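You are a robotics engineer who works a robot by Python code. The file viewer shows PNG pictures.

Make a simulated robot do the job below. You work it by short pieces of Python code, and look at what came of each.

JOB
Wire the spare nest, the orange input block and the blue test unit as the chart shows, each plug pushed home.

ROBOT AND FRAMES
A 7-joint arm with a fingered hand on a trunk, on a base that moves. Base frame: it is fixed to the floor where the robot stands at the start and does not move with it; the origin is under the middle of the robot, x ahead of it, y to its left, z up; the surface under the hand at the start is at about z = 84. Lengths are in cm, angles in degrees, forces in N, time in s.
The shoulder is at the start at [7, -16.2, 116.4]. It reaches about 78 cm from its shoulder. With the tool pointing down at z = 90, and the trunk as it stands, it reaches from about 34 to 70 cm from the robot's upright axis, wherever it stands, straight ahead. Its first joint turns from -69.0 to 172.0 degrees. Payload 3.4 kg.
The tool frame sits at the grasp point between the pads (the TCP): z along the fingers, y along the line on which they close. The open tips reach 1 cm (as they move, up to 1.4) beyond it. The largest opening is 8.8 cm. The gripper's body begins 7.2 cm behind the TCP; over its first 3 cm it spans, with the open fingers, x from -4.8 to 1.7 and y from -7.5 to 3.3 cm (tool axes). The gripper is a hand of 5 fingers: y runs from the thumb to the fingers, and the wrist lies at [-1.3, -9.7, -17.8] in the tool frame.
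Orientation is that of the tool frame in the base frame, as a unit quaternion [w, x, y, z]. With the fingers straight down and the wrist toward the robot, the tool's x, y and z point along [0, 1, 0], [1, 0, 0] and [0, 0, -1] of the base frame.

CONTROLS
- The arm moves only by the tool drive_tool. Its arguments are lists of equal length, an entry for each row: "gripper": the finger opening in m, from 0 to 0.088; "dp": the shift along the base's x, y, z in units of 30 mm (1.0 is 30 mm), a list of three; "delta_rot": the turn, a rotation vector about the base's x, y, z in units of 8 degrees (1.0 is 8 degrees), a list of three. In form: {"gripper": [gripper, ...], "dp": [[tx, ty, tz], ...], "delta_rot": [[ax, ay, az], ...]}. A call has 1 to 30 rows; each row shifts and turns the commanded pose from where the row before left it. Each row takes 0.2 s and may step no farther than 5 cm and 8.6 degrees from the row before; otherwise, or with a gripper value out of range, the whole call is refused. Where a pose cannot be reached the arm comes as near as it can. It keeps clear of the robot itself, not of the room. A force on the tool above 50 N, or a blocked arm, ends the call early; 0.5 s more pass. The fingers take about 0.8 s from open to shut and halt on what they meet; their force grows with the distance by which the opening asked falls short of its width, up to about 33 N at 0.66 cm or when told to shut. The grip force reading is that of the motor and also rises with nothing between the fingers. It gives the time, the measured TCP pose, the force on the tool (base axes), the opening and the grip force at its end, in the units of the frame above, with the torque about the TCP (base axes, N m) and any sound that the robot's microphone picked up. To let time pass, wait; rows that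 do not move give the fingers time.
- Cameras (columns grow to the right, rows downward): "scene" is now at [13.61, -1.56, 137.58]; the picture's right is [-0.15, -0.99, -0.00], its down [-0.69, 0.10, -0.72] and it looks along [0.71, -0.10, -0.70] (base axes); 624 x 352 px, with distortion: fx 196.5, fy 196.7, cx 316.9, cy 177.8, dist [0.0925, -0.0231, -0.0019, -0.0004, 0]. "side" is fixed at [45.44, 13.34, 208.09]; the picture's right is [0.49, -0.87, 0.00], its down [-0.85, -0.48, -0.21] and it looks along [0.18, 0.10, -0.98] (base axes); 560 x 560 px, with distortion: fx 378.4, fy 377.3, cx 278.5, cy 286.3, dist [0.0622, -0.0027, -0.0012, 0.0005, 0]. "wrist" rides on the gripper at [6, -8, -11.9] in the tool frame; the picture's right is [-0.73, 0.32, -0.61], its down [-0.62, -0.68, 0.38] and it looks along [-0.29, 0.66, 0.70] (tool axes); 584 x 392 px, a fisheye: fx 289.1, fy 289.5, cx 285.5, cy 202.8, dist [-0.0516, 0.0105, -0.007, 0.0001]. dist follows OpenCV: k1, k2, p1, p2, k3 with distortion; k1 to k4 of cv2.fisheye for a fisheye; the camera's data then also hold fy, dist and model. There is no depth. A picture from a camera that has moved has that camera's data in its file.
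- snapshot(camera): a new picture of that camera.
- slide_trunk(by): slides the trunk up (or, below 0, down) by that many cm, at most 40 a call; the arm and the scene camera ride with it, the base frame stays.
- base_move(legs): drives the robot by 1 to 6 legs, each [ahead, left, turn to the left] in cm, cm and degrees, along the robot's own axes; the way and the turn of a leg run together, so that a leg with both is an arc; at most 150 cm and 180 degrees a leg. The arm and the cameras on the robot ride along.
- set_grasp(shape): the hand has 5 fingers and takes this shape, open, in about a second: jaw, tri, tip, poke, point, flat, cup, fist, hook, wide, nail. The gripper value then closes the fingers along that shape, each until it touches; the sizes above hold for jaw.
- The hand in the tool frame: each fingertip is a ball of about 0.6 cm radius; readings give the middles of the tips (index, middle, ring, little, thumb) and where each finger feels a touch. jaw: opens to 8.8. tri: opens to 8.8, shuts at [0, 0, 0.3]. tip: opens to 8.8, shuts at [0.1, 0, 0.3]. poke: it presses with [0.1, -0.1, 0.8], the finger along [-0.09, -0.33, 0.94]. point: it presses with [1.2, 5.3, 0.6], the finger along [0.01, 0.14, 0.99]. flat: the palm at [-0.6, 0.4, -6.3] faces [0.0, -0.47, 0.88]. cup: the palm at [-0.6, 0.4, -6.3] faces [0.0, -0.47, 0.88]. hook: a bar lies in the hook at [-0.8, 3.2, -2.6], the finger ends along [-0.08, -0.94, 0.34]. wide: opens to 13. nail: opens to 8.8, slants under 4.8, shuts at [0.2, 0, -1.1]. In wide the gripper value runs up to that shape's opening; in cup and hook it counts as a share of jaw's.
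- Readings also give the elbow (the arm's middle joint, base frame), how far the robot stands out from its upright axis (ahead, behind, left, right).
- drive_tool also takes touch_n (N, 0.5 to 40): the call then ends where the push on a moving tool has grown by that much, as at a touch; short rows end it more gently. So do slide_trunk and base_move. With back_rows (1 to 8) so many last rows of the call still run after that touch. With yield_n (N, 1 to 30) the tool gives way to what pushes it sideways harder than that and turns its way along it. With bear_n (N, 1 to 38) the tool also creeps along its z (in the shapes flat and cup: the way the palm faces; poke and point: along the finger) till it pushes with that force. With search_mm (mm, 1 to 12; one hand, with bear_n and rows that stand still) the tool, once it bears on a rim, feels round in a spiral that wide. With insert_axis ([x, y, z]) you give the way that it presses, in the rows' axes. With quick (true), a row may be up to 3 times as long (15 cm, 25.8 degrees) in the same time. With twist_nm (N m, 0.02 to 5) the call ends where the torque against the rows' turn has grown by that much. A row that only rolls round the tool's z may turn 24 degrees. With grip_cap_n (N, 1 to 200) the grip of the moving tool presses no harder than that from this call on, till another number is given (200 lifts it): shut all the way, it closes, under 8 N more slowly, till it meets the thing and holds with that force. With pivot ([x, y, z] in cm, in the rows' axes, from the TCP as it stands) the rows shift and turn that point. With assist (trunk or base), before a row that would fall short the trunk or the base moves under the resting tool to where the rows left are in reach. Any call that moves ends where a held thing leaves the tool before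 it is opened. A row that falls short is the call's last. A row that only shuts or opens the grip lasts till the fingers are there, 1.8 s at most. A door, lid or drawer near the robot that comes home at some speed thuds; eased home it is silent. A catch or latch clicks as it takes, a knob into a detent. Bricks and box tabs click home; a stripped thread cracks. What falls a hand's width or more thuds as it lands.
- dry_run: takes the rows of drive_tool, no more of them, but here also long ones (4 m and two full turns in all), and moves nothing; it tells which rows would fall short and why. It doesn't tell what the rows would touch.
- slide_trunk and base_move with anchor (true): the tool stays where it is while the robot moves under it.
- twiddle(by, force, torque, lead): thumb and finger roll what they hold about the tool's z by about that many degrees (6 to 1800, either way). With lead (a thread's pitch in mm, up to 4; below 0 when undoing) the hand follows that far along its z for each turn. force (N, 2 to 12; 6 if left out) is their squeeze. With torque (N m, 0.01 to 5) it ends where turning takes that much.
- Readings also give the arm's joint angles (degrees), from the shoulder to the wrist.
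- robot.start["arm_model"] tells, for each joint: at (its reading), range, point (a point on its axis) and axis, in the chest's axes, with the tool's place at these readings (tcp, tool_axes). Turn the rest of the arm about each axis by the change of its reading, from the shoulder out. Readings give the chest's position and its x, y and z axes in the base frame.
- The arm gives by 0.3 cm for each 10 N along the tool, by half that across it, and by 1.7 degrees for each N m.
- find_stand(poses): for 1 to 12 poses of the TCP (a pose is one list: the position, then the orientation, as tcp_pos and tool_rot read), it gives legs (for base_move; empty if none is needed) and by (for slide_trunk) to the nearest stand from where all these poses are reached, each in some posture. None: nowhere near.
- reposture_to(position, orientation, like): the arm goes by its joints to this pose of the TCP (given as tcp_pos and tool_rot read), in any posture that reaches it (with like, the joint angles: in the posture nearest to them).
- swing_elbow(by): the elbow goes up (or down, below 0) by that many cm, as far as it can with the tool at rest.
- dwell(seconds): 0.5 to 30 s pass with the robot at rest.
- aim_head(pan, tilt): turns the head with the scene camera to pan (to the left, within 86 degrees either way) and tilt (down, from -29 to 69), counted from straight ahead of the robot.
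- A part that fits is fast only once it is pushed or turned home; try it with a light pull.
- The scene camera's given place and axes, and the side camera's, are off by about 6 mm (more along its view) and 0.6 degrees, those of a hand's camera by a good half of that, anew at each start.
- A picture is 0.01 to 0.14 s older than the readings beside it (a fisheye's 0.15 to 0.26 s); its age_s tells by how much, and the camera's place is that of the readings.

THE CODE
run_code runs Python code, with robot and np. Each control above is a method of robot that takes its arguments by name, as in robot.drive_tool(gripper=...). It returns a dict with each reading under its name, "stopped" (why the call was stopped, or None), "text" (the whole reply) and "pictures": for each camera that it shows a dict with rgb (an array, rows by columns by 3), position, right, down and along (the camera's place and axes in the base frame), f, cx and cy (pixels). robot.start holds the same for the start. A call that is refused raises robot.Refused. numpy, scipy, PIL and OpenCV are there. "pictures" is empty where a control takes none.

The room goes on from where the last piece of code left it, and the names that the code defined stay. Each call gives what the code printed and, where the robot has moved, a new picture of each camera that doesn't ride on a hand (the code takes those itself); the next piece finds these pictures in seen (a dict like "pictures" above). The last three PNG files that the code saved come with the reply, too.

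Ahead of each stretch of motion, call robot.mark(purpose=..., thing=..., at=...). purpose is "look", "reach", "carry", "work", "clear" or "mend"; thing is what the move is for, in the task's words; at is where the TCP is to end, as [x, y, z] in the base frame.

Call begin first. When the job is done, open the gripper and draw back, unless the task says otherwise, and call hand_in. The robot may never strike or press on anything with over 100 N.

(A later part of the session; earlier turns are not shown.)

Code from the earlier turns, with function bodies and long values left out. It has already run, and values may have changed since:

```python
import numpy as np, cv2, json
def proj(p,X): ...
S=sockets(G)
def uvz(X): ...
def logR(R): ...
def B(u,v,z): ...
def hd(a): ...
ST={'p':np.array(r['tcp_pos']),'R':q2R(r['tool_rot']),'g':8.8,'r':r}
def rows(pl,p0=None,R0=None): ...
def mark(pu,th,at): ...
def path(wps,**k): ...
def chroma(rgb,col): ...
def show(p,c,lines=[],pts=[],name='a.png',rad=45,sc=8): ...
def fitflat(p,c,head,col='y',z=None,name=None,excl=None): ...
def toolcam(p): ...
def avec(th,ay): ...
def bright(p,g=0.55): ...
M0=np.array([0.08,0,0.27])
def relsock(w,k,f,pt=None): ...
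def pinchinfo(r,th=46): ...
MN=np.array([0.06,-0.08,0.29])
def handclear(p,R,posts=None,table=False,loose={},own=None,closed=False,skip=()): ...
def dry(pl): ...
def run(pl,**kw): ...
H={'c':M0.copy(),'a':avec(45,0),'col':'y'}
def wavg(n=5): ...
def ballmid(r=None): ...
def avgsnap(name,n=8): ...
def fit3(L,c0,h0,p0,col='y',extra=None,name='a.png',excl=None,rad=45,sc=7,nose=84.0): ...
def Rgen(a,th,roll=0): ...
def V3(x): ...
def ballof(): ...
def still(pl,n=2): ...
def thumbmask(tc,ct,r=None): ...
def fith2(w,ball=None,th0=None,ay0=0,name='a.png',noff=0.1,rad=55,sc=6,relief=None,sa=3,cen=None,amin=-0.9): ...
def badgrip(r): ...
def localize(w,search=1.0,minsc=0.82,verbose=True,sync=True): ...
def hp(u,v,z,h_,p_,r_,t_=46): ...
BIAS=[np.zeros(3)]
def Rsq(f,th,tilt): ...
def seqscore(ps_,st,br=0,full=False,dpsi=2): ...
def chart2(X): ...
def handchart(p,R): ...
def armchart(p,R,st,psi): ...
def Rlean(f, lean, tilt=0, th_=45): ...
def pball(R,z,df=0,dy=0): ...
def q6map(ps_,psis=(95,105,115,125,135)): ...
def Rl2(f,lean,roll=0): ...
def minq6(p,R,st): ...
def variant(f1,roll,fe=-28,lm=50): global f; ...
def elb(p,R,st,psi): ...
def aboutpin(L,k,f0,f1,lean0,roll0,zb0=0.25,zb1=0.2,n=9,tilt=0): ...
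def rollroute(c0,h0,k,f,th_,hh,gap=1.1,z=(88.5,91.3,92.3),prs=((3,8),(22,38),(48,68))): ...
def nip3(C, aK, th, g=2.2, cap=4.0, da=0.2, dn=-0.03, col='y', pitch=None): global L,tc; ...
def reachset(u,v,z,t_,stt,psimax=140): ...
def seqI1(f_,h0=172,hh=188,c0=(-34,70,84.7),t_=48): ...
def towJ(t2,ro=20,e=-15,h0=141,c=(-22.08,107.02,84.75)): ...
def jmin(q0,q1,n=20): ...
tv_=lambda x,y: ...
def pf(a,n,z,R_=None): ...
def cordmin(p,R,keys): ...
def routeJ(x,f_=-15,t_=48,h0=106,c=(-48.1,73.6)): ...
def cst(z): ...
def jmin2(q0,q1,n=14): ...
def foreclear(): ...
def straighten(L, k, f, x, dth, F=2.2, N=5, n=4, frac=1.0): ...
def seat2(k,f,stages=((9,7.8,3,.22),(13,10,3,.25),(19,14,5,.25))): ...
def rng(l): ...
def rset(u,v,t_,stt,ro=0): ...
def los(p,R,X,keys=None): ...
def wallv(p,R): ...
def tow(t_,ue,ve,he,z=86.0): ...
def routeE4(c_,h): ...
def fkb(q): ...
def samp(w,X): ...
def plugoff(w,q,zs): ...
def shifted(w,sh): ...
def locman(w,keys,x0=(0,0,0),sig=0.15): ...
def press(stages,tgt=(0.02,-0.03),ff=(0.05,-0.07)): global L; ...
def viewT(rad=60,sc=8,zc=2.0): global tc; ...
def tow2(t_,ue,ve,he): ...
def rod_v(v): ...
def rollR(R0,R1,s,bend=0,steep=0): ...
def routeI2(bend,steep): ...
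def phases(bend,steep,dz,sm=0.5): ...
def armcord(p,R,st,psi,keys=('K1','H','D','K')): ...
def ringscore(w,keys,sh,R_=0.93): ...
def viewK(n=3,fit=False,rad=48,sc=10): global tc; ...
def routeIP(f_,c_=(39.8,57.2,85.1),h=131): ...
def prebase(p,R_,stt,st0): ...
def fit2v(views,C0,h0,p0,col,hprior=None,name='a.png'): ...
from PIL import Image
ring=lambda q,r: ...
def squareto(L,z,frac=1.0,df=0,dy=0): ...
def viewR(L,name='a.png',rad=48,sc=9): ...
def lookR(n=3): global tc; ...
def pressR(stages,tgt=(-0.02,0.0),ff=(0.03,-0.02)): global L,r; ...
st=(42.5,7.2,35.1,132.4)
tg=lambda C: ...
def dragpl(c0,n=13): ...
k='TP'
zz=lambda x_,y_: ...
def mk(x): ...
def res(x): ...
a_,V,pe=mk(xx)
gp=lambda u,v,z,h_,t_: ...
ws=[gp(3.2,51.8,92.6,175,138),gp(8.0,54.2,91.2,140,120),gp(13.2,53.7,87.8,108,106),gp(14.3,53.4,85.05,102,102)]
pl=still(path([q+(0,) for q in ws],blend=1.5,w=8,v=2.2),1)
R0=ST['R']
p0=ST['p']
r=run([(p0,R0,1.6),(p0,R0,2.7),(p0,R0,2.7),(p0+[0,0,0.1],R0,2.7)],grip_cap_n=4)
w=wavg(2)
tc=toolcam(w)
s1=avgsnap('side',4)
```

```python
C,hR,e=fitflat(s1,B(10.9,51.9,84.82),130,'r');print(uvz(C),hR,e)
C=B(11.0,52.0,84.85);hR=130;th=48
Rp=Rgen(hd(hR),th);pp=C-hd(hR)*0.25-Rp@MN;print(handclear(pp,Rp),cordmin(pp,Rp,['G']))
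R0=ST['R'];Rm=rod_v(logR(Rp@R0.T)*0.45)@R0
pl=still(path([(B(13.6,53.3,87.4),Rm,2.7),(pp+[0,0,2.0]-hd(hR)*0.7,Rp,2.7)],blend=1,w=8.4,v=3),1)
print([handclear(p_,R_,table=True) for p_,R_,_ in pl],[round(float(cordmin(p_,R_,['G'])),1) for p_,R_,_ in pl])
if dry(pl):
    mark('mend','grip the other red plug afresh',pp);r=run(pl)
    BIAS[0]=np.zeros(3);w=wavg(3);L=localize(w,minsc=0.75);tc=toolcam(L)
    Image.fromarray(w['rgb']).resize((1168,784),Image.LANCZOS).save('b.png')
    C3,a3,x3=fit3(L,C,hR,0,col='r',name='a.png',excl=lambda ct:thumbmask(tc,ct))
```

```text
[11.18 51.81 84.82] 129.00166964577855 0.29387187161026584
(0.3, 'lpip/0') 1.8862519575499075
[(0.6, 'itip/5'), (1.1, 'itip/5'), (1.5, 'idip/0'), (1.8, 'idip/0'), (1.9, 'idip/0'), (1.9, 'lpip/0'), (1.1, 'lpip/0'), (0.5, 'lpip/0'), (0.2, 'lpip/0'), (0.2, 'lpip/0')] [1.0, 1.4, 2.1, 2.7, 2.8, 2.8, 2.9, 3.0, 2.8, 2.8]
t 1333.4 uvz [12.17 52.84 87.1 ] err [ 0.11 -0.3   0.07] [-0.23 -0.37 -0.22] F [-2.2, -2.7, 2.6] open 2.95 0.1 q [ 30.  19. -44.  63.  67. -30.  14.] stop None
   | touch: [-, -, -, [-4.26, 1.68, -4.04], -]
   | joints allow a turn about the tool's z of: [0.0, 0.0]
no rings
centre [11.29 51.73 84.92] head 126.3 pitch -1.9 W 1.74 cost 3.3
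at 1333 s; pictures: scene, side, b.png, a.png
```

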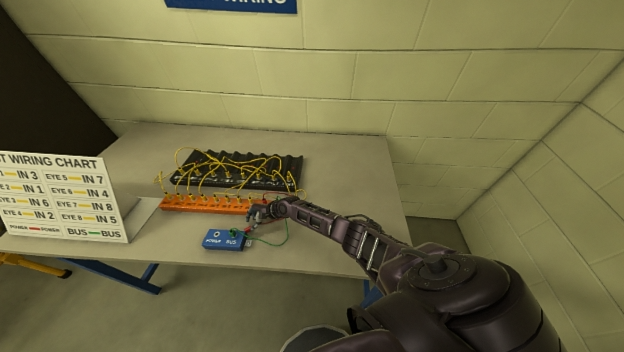

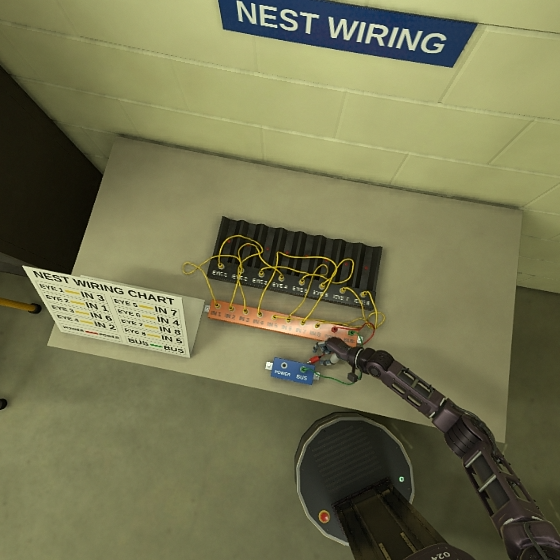

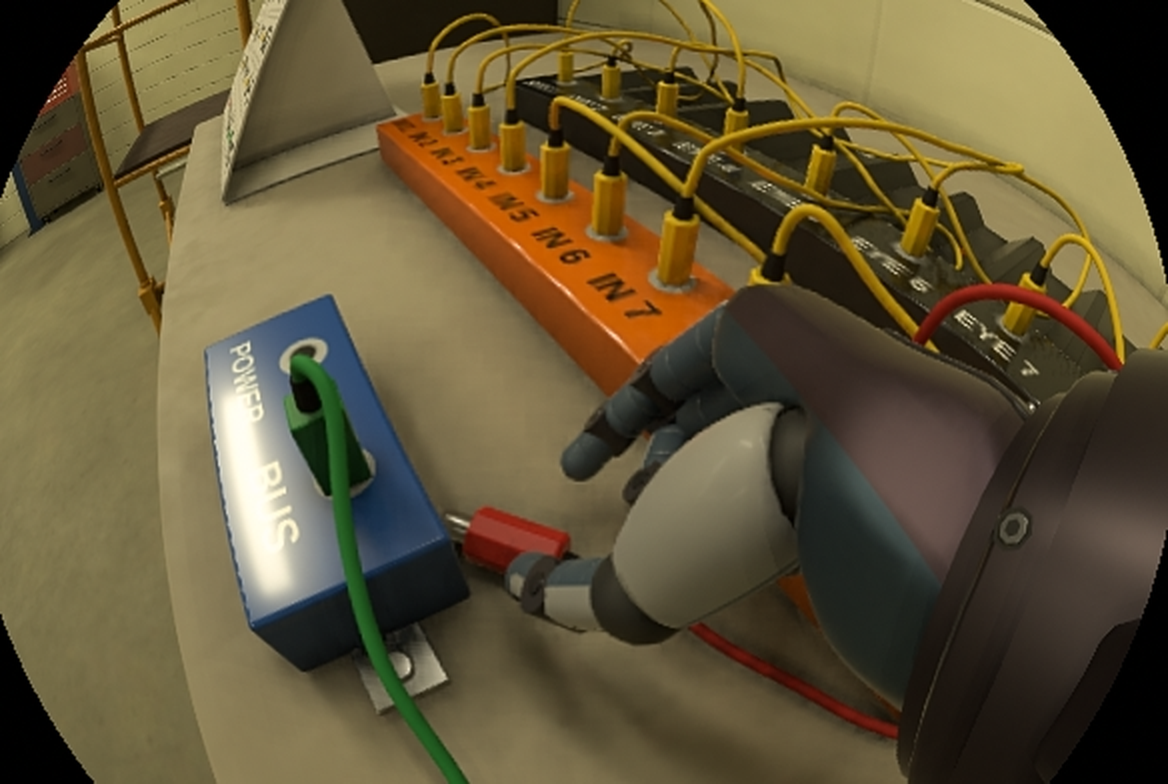

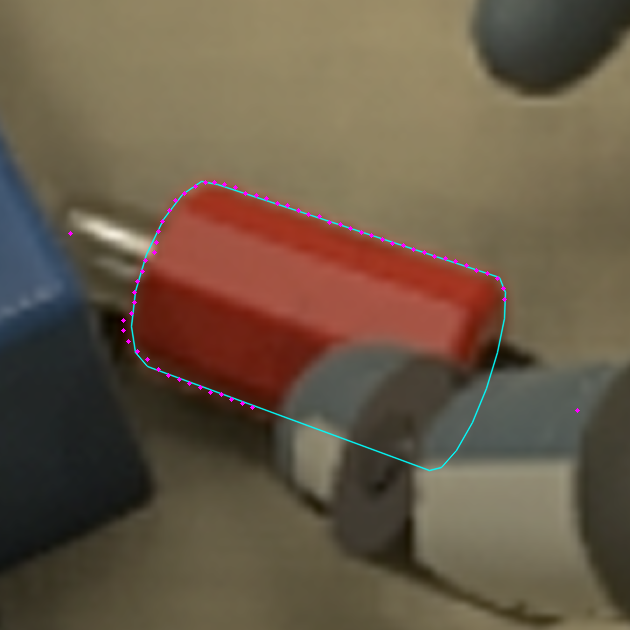

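```python
C=C3.copy();C[2]=84.9;hR=127.5
Rp=Rgen(hd(125.5),48);tg=lambda C:C-hd(hR)*0.22
pp=tg(C)-Rp@MN;kl=np.array([-4.26,1.68,-4.04]);print(uvz(pp),uvz(ST['p']+ST['R']@kl),uvz(pp+Rp@kl),handclear(pp,Rp))
Rm=rod_v(logR(Rp@ST['R'].T)*0.6)@ST['R']
r=run([(pp+[0,0,1.8]-hd(hR)*0.4,Rm,2.7),(pp+[0,0,1.1]-hd(hR)*0.1,Rp,2.7),(pp+[0,0,0.45],Rp,2.7),(pp+[0,0,0.1],Rp,2.7),(pp+[0,0,0.1],Rp,2.7)],touch_n=4)
w=wavg(3);tc=toolcam(w);ST['p'],ST['R']=w['t'].copy(),w['Rt'].copy()
C2,a2,x3=fit3(w,C,hR,0,col='r',extra=lambda c,a:[a[2]/0.015,(c[2]-84.9)/0.06],name='a.png',excl=lambda ct:thumbmask(tc,ct))
print('to go',uvz(tg(C2)-(w['t']+w['Rt']@MN)),r['fingertips'],uvz(w['t']))
Lx=locman(w,['I7','I6','I5'],sig=0.2)
```

```text
[11.62 52.07 85.08] [15.28 57.88 87.18] [15.42 56.85 85.23] (0.8, 'ttip/1')
t 1335.1 uvz [11.98 51.9  85.59] err [-0.06 -0.39  0.41] [-0.31 -0.2  -0.05] F [-3.5, -0.5, 1.6] open 2.95 0.0 q [ 27.  17. -42.  64.  57. -26.  24.] stop stopped in row 5: the force on the tool changed by as much as was asked; the commanded pose now lies on the row's line, as far along as the tool got
   | touch: [-, -, -, [-4.49, 1.97, -6.2], -]
   | joints allow a turn about the tool's z of: [100.0, 0.0]
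   | stopped in row 5: the force on the tool changed by as much as was asked; the commanded pose now lies on the row's line, as far along as the tool got
centre [11.38 51.63 84.88] head 128.1 pitch 0.3 W 1.74 cost 5.6
to go [-0.27 -0.   -0.52] [[0.05, 2.06, 0.24], [-0.65, -0.39, -4.0], [-2.05, -0.58, -4.72], [-3.07, -0.7, -5.29], [-0.01, -2.02, 0.26]] [11.98 51.96 85.58]
shift [-0.21  0.22 -0.22] score [np.float64(0.81), np.float64(0.84), np.float64(0.76)]
at 1335 s; pictures: scene, side, a.png
```

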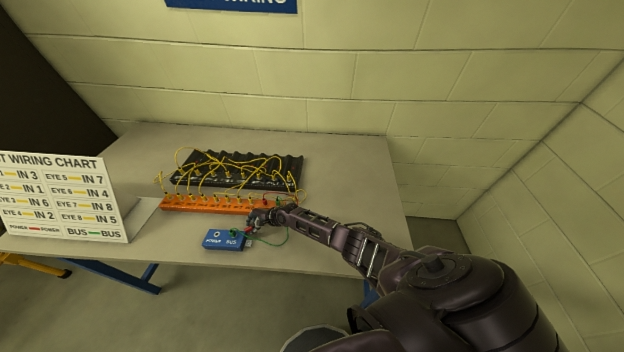

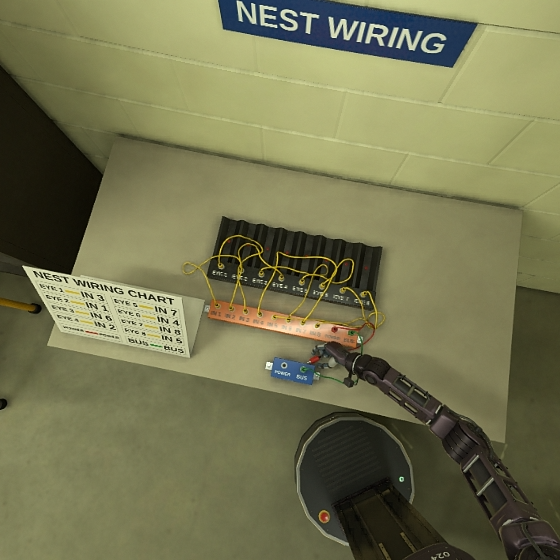

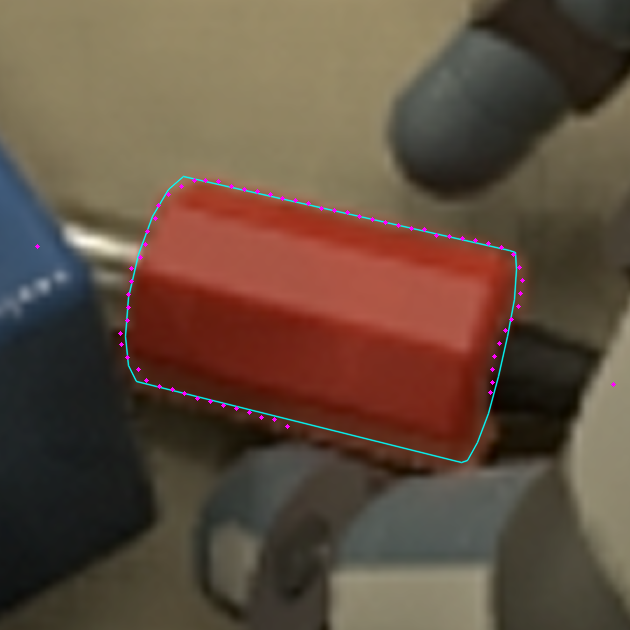

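```python
C=C2.copy();C[2]=84.92;hR=128;th=54
Rp=Rgen(hd(124),th);pp=tg(C)-Rp@MN;kl=np.array([-4.49,1.97,-6.2]);print(uvz(pp),uvz(ST['p']+ST['R']@kl),uvz(pp+Rp@kl),handclear(pp,Rp))
Rm=rod_v(logR(Rp@ST['R'].T)*0.65)@ST['R']
r=run([(tg(C)+[0,0,0.45]-Rm@MN,Rm,2.7),(pp+[0,0,0.1],Rp,2.7),(pp,Rp,2.7),(pp,Rp,2.7)],touch_n=4)
w=wavg(3);tc=toolcam(w);ST['p'],ST['R']=w['t'].copy(),w['Rt'].copy()
C2,a2,x3=fit3(w,C,hR,0,col='r',extra=lambda c,a:[a[2]/0.015,(c[2]-84.92)/0.06],name='a.png',excl=lambda ct:thumbmask(tc,ct))
print('to go',uvz(tg(C2)-(w['t']+w['Rt']@MN)),r['fingertips'],uvz(w['t']))
Lx=locman(w,['I7','I6','I5'],sig=0.2)
```

```text
[11.69 51.95 85.12] [16.93 57.9  87.23] [16.62 57.65 87.5 ] (0.9, 'ttip/1')
t 1336.0 uvz [11.79 51.95 85.16] err [ 0.03 -0.1   0.04] [-0.24  0.3   0.01] F [-0.2, -0.9, 0.1] open 2.95 0.2 q [ 26.  15. -40.  66.  41. -31.  34.] stop None
   | joints allow a turn about the tool's z of: [100.0, -10.0]
centre [11.47 51.68 84.91] head 127.6 pitch -0.8 W 1.75 cost 7.9
to go [-0.02  0.01 -0.04] [[0.05, 2.06, 0.24], [-0.65, -0.39, -4.0], [-2.05, -0.58, -4.72], [-3.03, -0.6, -5.2], [-0.01, -2.02, 0.26]] [11.8  51.99 85.15]
shift [-0.08  0.02 -0.02] score [np.float64(0.8), np.float64(0.81), np.float64(0.78)]
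at 1336 s; pictures: scene, side, a.png
```

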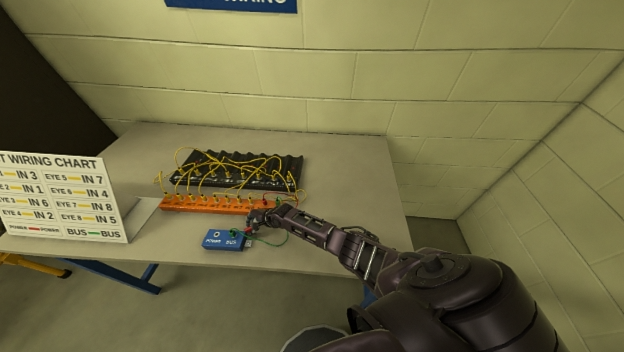

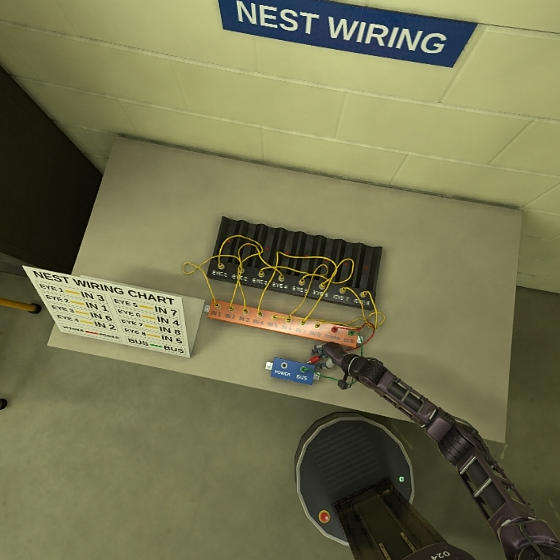

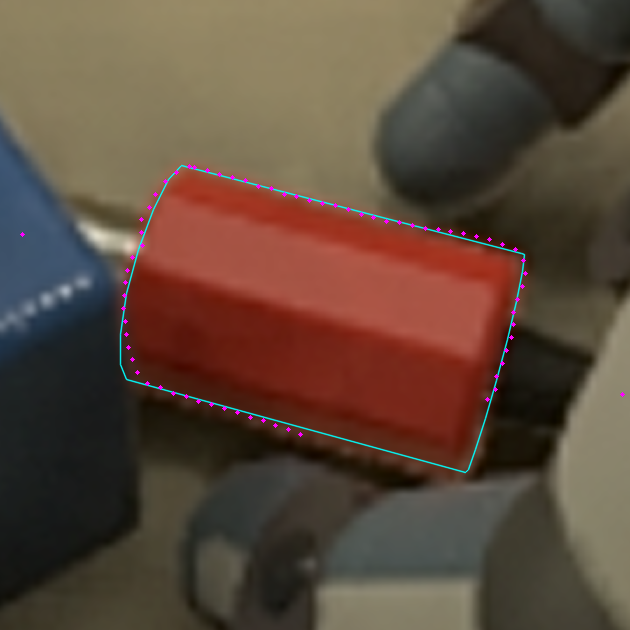

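```python
R=ST['R'];p1=ST['p']+[0,0,-0.06]
r=run([(p1,R,0)]*4,grip_cap_n=4.5);pinchinfo(r,th);print(badgrip(r),r['fingertips'])
w=wavg(4);tc=toolcam(w)
H.update(c=ballmid()+avec(54,0)*0.25,a=avec(54,0),col='r');x=fith2(w,noff=0.0,name='a.png')
show(bright(tc,0.75),M0+avec(46,0)*1.2,[],[proj(tc,np.array(r['fingertips']))],'b.png',rad=55,sc=8)
```

```text
t 1338.0 uvz [11.66 51.84 84.89] err [-0.19  0.09 -0.2 ] [-0.03  0.01 -0.05] F [-0.5, -0.3, 0.5] open 1.43 4.8 q [ 26.  15. -40.  66.  41. -31.  33.] stop None
   | mean force: [-0.05, -0.16, 0.54]
   | touch: [[-0.07, 0.78, 0.26], -, -, -, [0.03, -1.0, 0.29]]
   | joints allow a turn about the tool's z of: [100.0, -10.0]
   index centre f 0.07 y 1.23 a -0.03 contact-centre f 0.01 y -0.45 a -0.10
   thumb centre f -0.01 y -1.50 a -0.03 contact-centre f 0.06 y 0.50 a 0.01
False [[0.02, 1.23, 0.31], [-0.74, -0.24, -4.75], [-2.16, -0.6, -5.18], [-3.1, -0.62, -5.69], [0.06, -1.5, 0.24]]
in hand c [ 0.23 -0.12  0.37] theta 52.8 ay -0.3 W 1.75 cost 7.2 along 0.21
at 1338 s; pictures: scene, side, a.png, b.png
```

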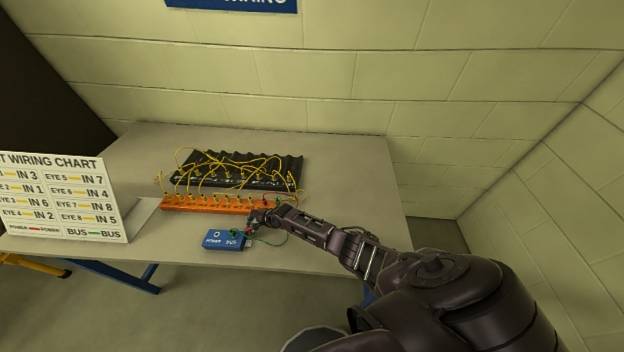

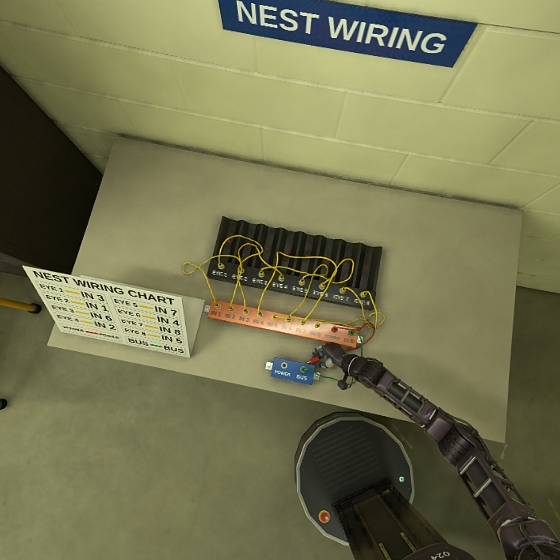

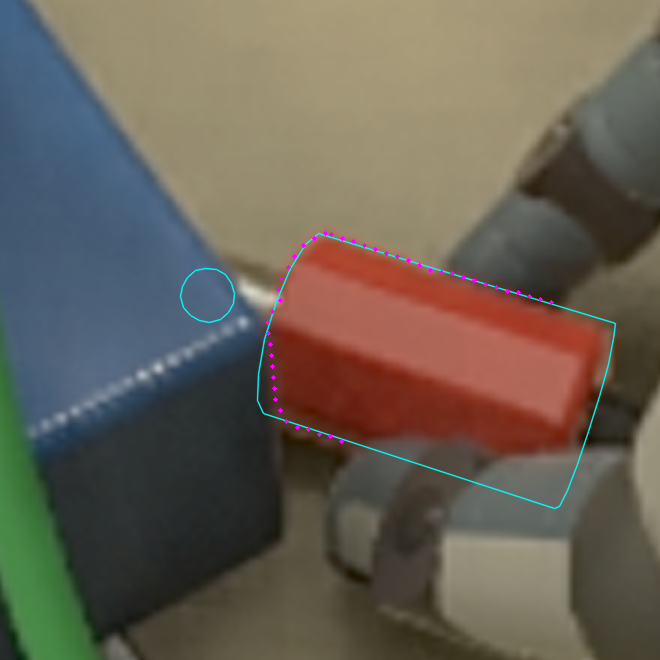

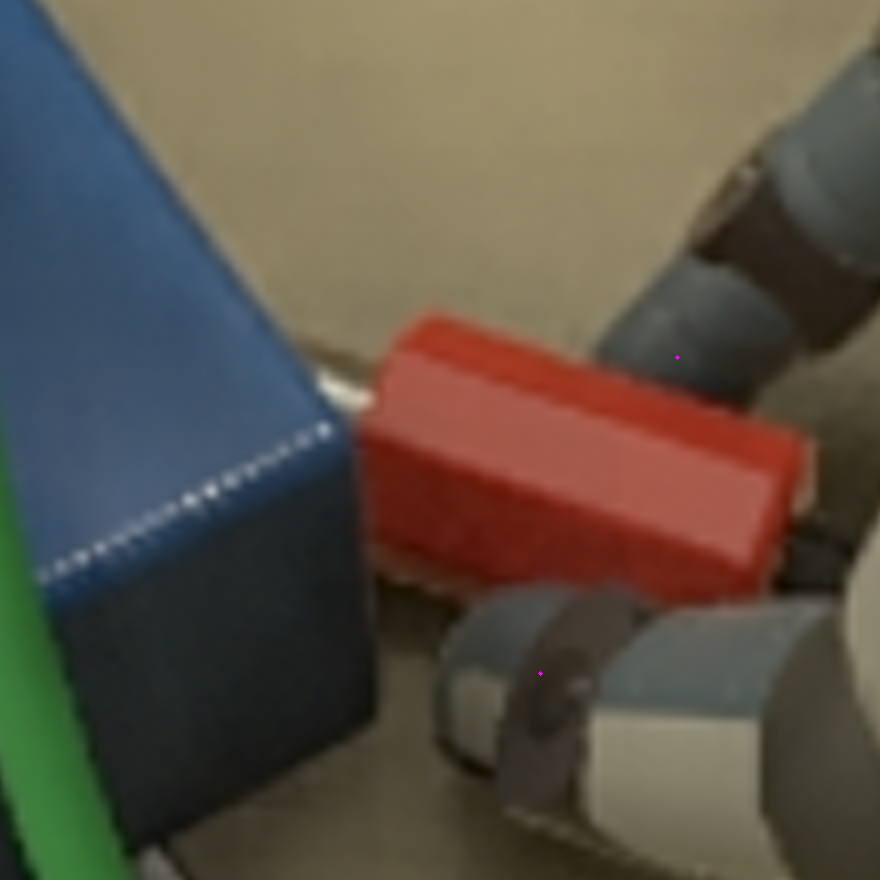

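```python
Href=(H['c'].copy(),H['a'].copy());th=53;f=27;ST['p'],ST['R']=w['t'].copy(),w['Rt'].copy()
c_=uvz(ST['p']+ST['R']@M0);print(c_)
W2=[(c_[0]+0.1,c_[1]+0.35,c_[2]+0.9,123,0,0),(11.4,53.2,88.2,121,3,4),(8.4,54.8,91.6,119,22,36),(3.8,53.2,93.2,117,50,70)]
ws=[hp(*w_,53) for w_ in W2]
pl=still(path([q+(0,) for q in ws],blend=1.0,w=7.5,v=2.0,acc=0.7),1)
for p_,R_,_ in pl: print(uvz(p_).round(1),uvz(p_+R_@ballof()).round(1),uvz(p_+R_@kl).round(1),handclear(p_,R_,closed=True),round(float(cordmin(p_,R_,['G'])),1))
if dry(pl):
    mark('carry','other red plug to POWER on the blue unit',S['TP']+[0,0,3.8])
    r=run(pl,grip_cap_n=5);pinchinfo(r,th);print(badgrip(r))
    w=wavg(3);L=localize(w,minsc=0.75);tc=toolcam(w);x=fith2(w,noff=0.0,name='c.png')
    Image.fromarray(w['rgb']).resize((1168,784),Image.LANCZOS).save('b.png')
    s1=avgsnap('side',6);s2=avgsnap('scene',6)
    a=show(bright(s1,0.7),B(14,56,88),[],[],None,rad=55,sc=7);b_=show(bright(s2,0.7),B(14,56,88),[],[],None,rad=55,sc=7)
    Image.fromarray(np.hstack([a,b_])).save('a.png')
```

```text
[11.46 51.74 84.72]
[11.7 52.1 85.5] [ 9.6 50.5 85.3] [16.7 57.8 87.8] (0.7, 'ttip/1') 1.6
[11.7 52.6 86.7] [ 9.5 51.1 86.5] [16.8 58.1 89.2] (1.0, 'lpip/0') 2.2
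[11.5 53.3 88.3] [ 9.3 51.8 88. ] [16.7 58.5 91.1] (1.7, 'ttip/1') 2.9
[11.  53.6 89.1] [ 8.8 52.2 88.6] [16.1 58.5 92.5] (2.2, 'ttip/1') 3.0
[10.4 53.9 89.8] [ 8.2 52.5 89.1] [15.4 58.5 93.8] (2.8, 'ttip/1') 3.0
[ 9.8 54.2 90.4] [ 7.7 52.8 89.6] [14.8 58.3 95. ] (3.4, 'ttip/1') 2.9
[ 9.2 54.5 91.1] [ 7.1 53.2 90.1] [14.1 58.1 96.2] (4.1, 'ttip/1') 2.9
[ 8.6 54.7 91.7] [ 6.5 53.5 90.5] [13.4 57.8 97.2] (4.2, 'tip/24') 2.9
[ 7.9 54.5 92.1] [ 5.9 53.4 90.7] [12.4 57.2 98. ] (3.9, 'tip/24') 2.6
[ 7.1 54.2 92.3] [ 5.2 53.2 90.8] [11.3 56.4 98.7] (3.6, 'tmcp/24') 2.2
[ 6.3 54.  92.6] [ 4.5 53.  90.9] [10.2 55.7 99.3] (3.2, 'tmcp/24') 1.9
[ 5.5 53.7 92.9] [ 3.9 52.8 91. ] [ 9.1 54.9 99.8] (2.9, 'tmcp/24') 1.8
[ 4.8 53.4 93.1] [ 3.2 52.6 91.1] [  8.1  54.  100.3] (2.7, 'tmcp/24') 1.7
[ 4.2 53.2 93.3] [ 2.7 52.5 91.2] [  7.4  53.4 100.6] (2.6, 'tmcp/24') 1.6
[ 4.  53.1 93.4] [ 2.5 52.5 91.3] [  7.   53.  100.7] (2.6, 'tmcp/24') 1.6
[ 4.  53.1 93.4] [ 2.5 52.5 91.3] [  7.   53.  100.7] (2.6, 'tmcp/24') 1.6
t 1341.3 uvz [ 4.06 53.29 93.63] err [ 0.21 -0.03  0.22] [-0.03 -0.02  0.16] F [0.2, -0.8, 0.4] open 1.43 5.3 q [ 22.   3. -36.  69. -32.  -6.  19.] stop None
   | touch: [[0.05, 0.75, 0.25], -, -, -, [0.0, -0.97, 0.18]]
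   | joints allow a turn about the tool's z of: [10.0, -90.0]
   index centre f 0.07 y 1.23 a -0.02 contact-centre f -0.07 y -0.48 a -0.01
   thumb centre f -0.05 y -1.42 a -0.09 contact-centre f 0.02 y 0.45 a -0.03
False
rings ['TP'] letters 0 shift uvz [-0.04 -0.15 -0.08] rot [-0.    0.01  0.  ] rms px 0.03
in hand c [ 0.25 -0.11  0.35] theta 57.2 ay -1.3 W 1.80 cost 9.4 along 0.24
at 1344 s; pictures: scene, side, c.png, b.png, a.png
```

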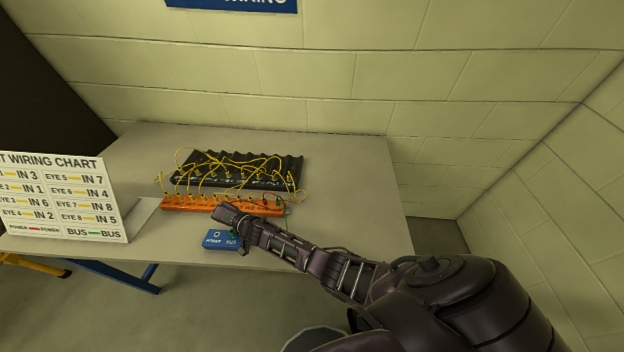

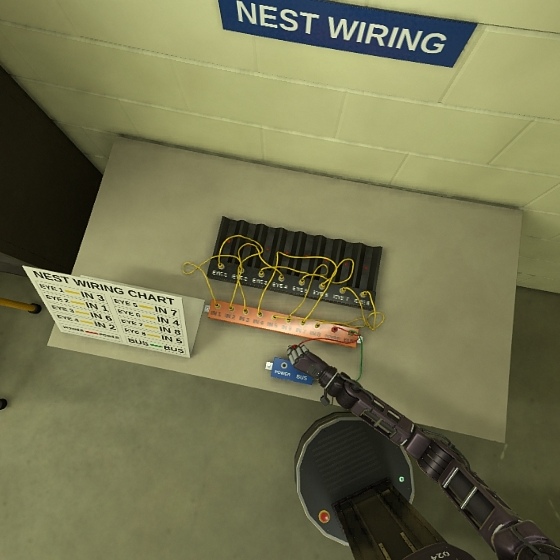

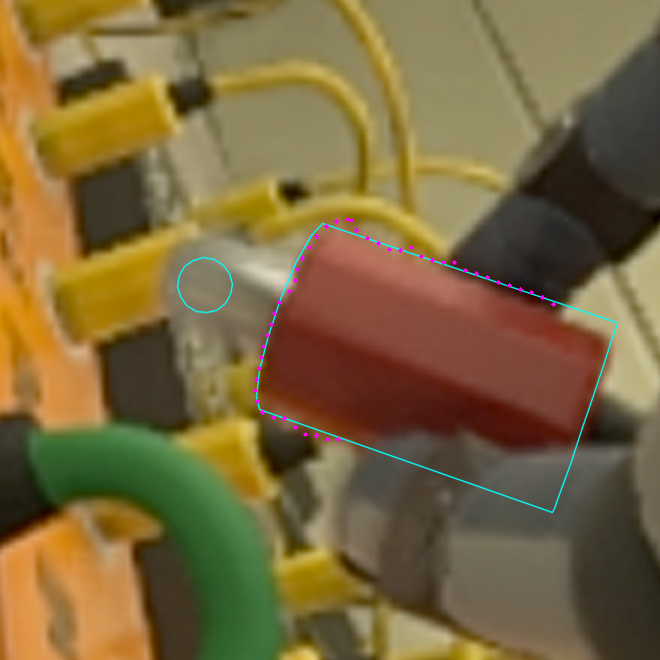

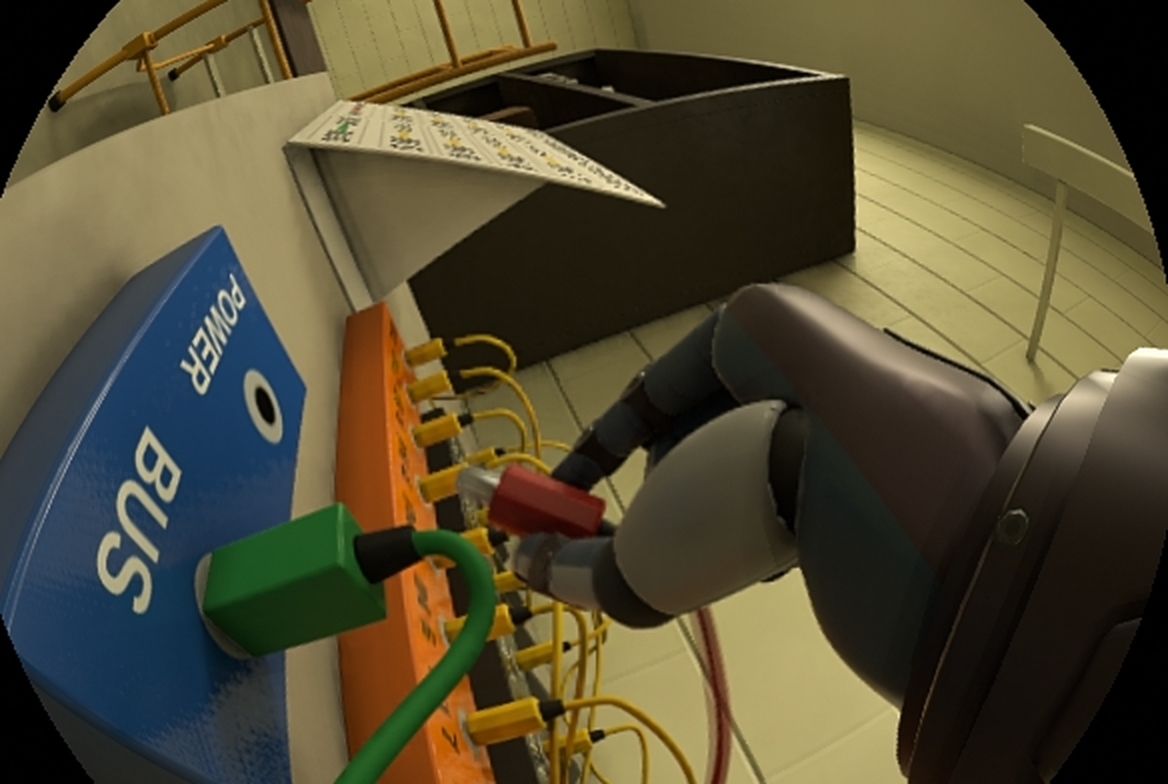

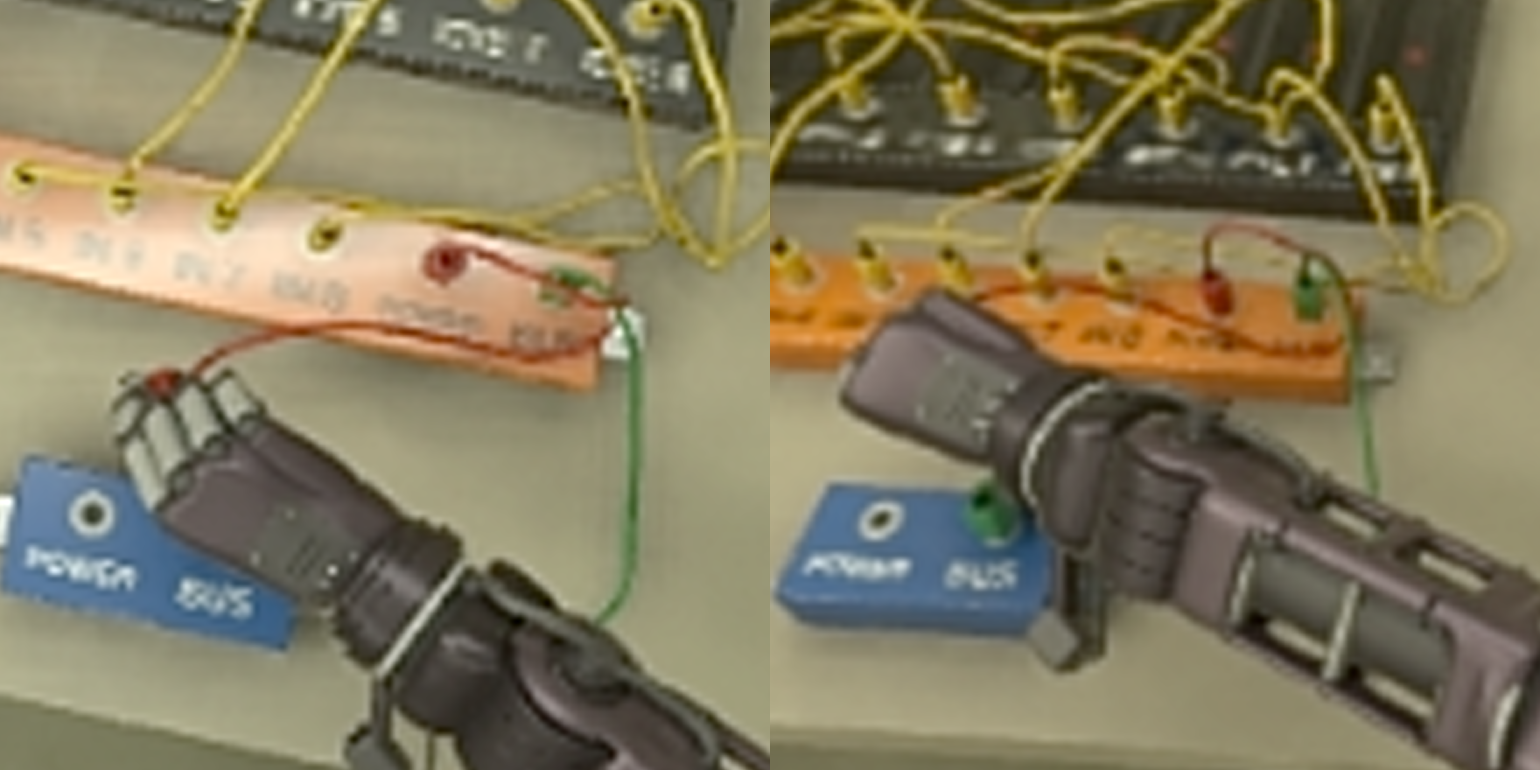

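```python
f=27;th=58;Href=(H['c'].copy(),H['a'].copy());BIAS[0]=L['t']-w['t']
Rh=Rsq(f,59,1.5);ph=S[k]+[0,0,1.05]-Rh@ballof()+hd(f)*0.1
R0=ST['R'];Rm=rod_v(logR(Rh@R0.T)*0.6)@R0;pm=B(2.1,49.8,89.7)-Rm@ballof()
pl=still(path([(pm,Rm,0),(ph+[0,0,0.35],Rh,0),(ph,Rh,0)],blend=1.0,w=5.5,v=1.1,acc=0.6),1)
for p_,R_,_ in pl: print(uvz(p_).round(1),uvz(p_+R_@ballof()).round(1),handclear(p_,R_,closed=True,table=True),round(float(cordmin(p_,R_,['G'])),1))
if dry(pl):
    r=run(pl,grip_cap_n=5.3);pinchinfo(r,th);print(badgrip(r))
    w=wavg(4);L=localize(w,minsc=0.7);tc=toolcam(L);x=fith2(L,noff=0.0,name='c.png')
    print('ball',relsock(L,k,f,ballof()),'pinch',relsock(L,k,f,ballmid()),'axis',uvz(L['Rt']@H['a']))
    viewR(L,'b.png')
    s1=avgsnap('side',6);s2=avgsnap('scene',6)
    a=show(bright(s1,0.7),B(14,56,88),[],[],None,rad=55,sc=7);b_=show(bright(s2,0.7),B(14,56,88),[],[],None,rad=55,sc=7)
    Image.fromarray(np.hstack([a,b_])).save('a.png')
```

```text
[ 3.9 52.9 93.4] [ 2.6 52.1 91.2] (2.6, 'tmcp/24') 1.6
[ 3.6 52.3 93.2] [ 2.5 51.6 90.9] (2.2, 'tmcp/24') 1.4
[ 3.4 51.7 92.9] [ 2.4 51.1 90.5] (1.9, 'tmcp/24') 1.3
[ 3.1 51.1 92.7] [ 2.3 50.6 90.2] (1.7, 'tmcp/24') 1.0
[ 2.8 50.5 92.5] [ 2.2 50.1 89.9] (1.5, 'tmcp/24') 0.9
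[ 2.6 49.9 92.2] [ 2.1 49.7 89.6] (1.4, 'tmcp/24') 0.9
[ 2.4 49.2 92. ] [ 2.1 49.2 89.3] (1.5, 'tmcp/24') 1.0
[ 2.3 48.6 91.7] [ 2.1 48.7 89.1] (1.6, 'tmcp/24') 1.2
[ 2.1 48.  91.5] [ 2.  48.2 88.8] (1.8, 'tmcp/24') 1.6
[ 2.1 47.9 91.1] [ 2.  48.1 88.4] (1.7, 'tmcp/24') 1.5
[ 2.1 47.9 91.1] [ 2.  48.1 88.4] (1.7, 'tmcp/24') 1.5
t 1346.1 uvz [ 2.02 48.07 91.16] err [0.18 0.1  0.08] [0.04 0.13 0.18] F [0.9, 0.0, -0.6] open 1.38 5.6 q [ 39.   9. -75.  70. -22. -26.   2.] stop None
   | touch: [[0.13, 0.81, 0.32], -, -, -, [0.01, -1.0, 0.15]]
   | joints allow a turn about the tool's z of: [20.0, -100.0]
   index centre f 0.07 y 1.23 a -0.03 contact-centre f -0.05 y -0.42 a 0.10
   thumb centre f -0.06 y -1.42 a -0.08 contact-centre f -0.01 y 0.42 a -0.04
False
rings ['TP'] letters 0 shift uvz [-0.02 -0.09 -0.18] rot [-0.    0.01 -0.  ] rms px 0.03
in hand c [ 0.35 -0.09  0.34] theta 70.7 ay -0.4 W 1.74 cost 98.3 along 0.33
ball [-0.5   0.16  0.8 ] pinch [0.04 0.1  3.34] axis [ 0.07 -0.19 -0.98]
at 1355 s; pictures: scene, side, c.png, b.png, a.png
```

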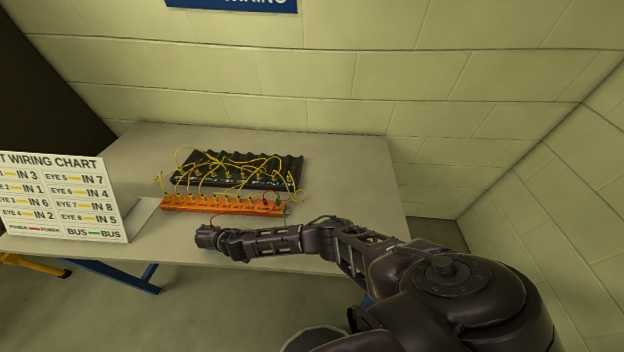

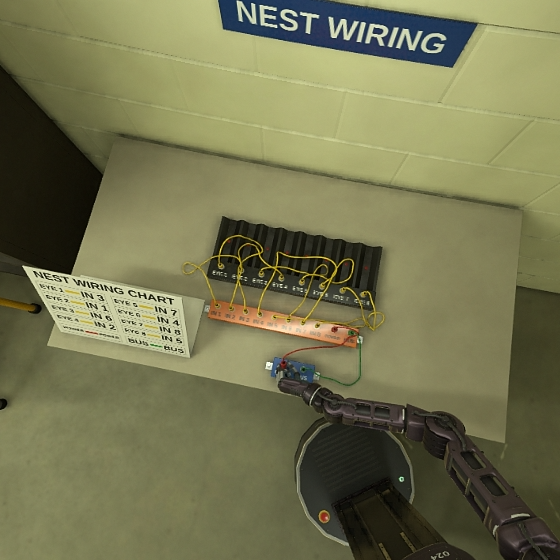

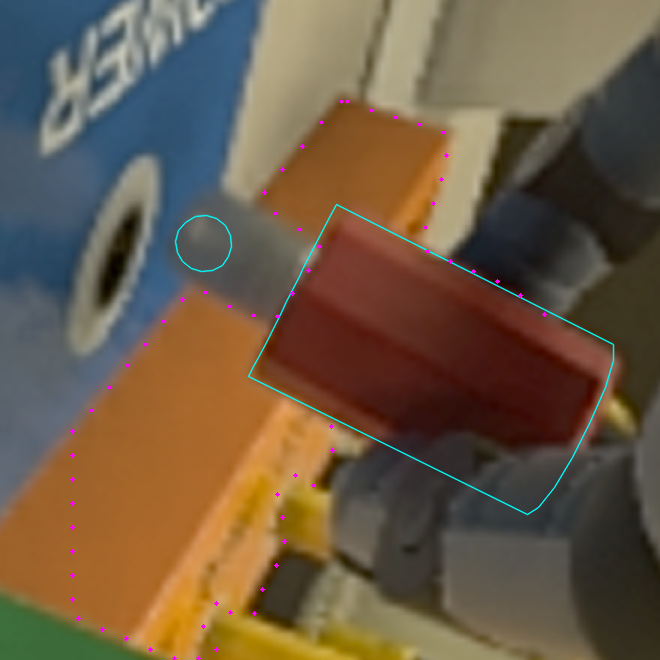

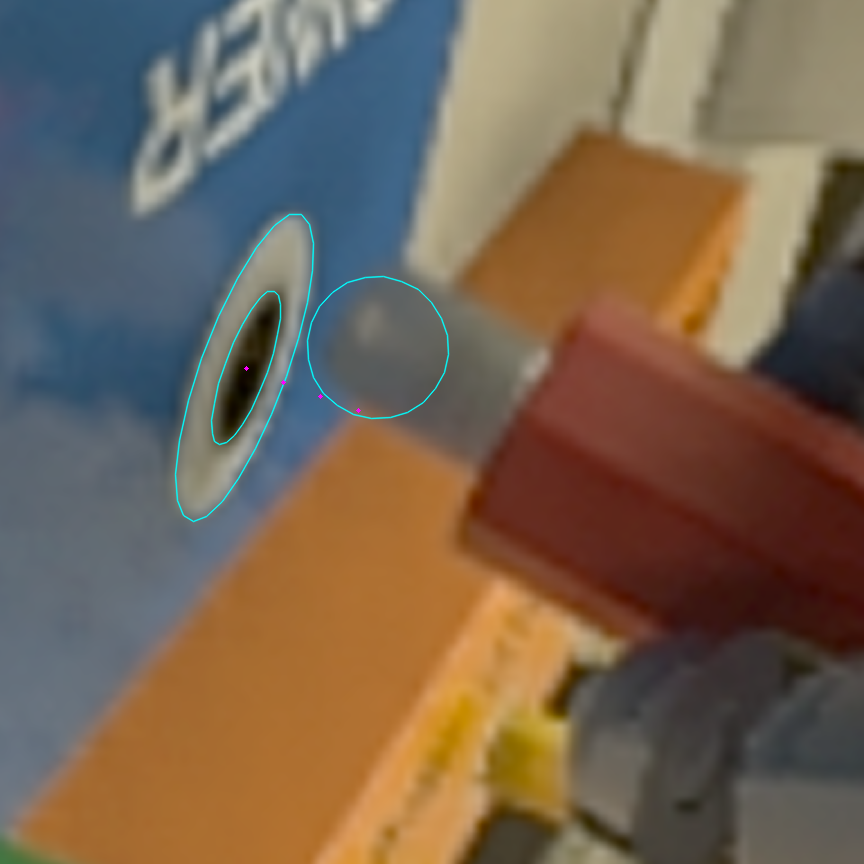

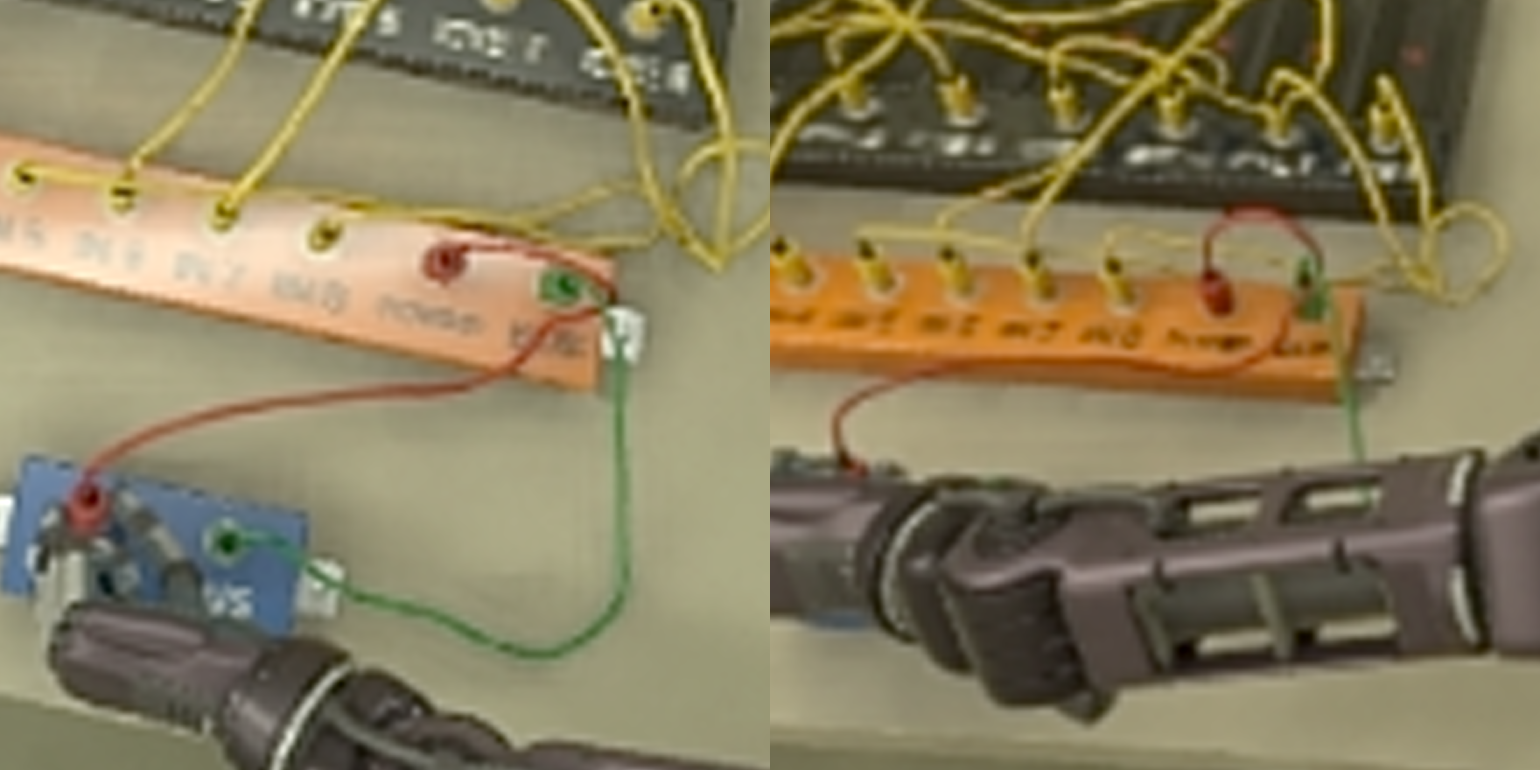

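```python
_chroma0=chroma
def chroma(rgb,col):
    if col!='r': return _chroma0(rgb,col)
    f_=rgb.astype(np.float32);R_,G_,B_=f_[...,0],f_[...,1],f_[...,2];return np.maximum(R_-1.25*G_-1.3*np.maximum(G_-B_,0),-12)
w=wavg(2);L=localize(w,minsc=0.7);tc=toolcam(L);x=fith2(L,noff=0.0,name='c.png')
print('ball',relsock(L,k,f,ballof()),'pinch',relsock(L,k,f,ballmid()),'axis',uvz(L['Rt']@H['a']));viewR(L,'b.png')
```

```text
rings ['TP'] letters 0 shift uvz [-0.03 -0.1  -0.18] rot [-0.    0.01 -0.  ] rms px 0.03
in hand c [-0.02 -0.09  0.23] theta 97.7 ay 1.7 W 1.72 cost 18.1 along -0.05
ball [-1.36  0.23  1.63] pinch [0.04 0.11 3.34] axis [ 0.24 -0.58 -0.78]
at 1360 s; pictures: c.png, b.png
```

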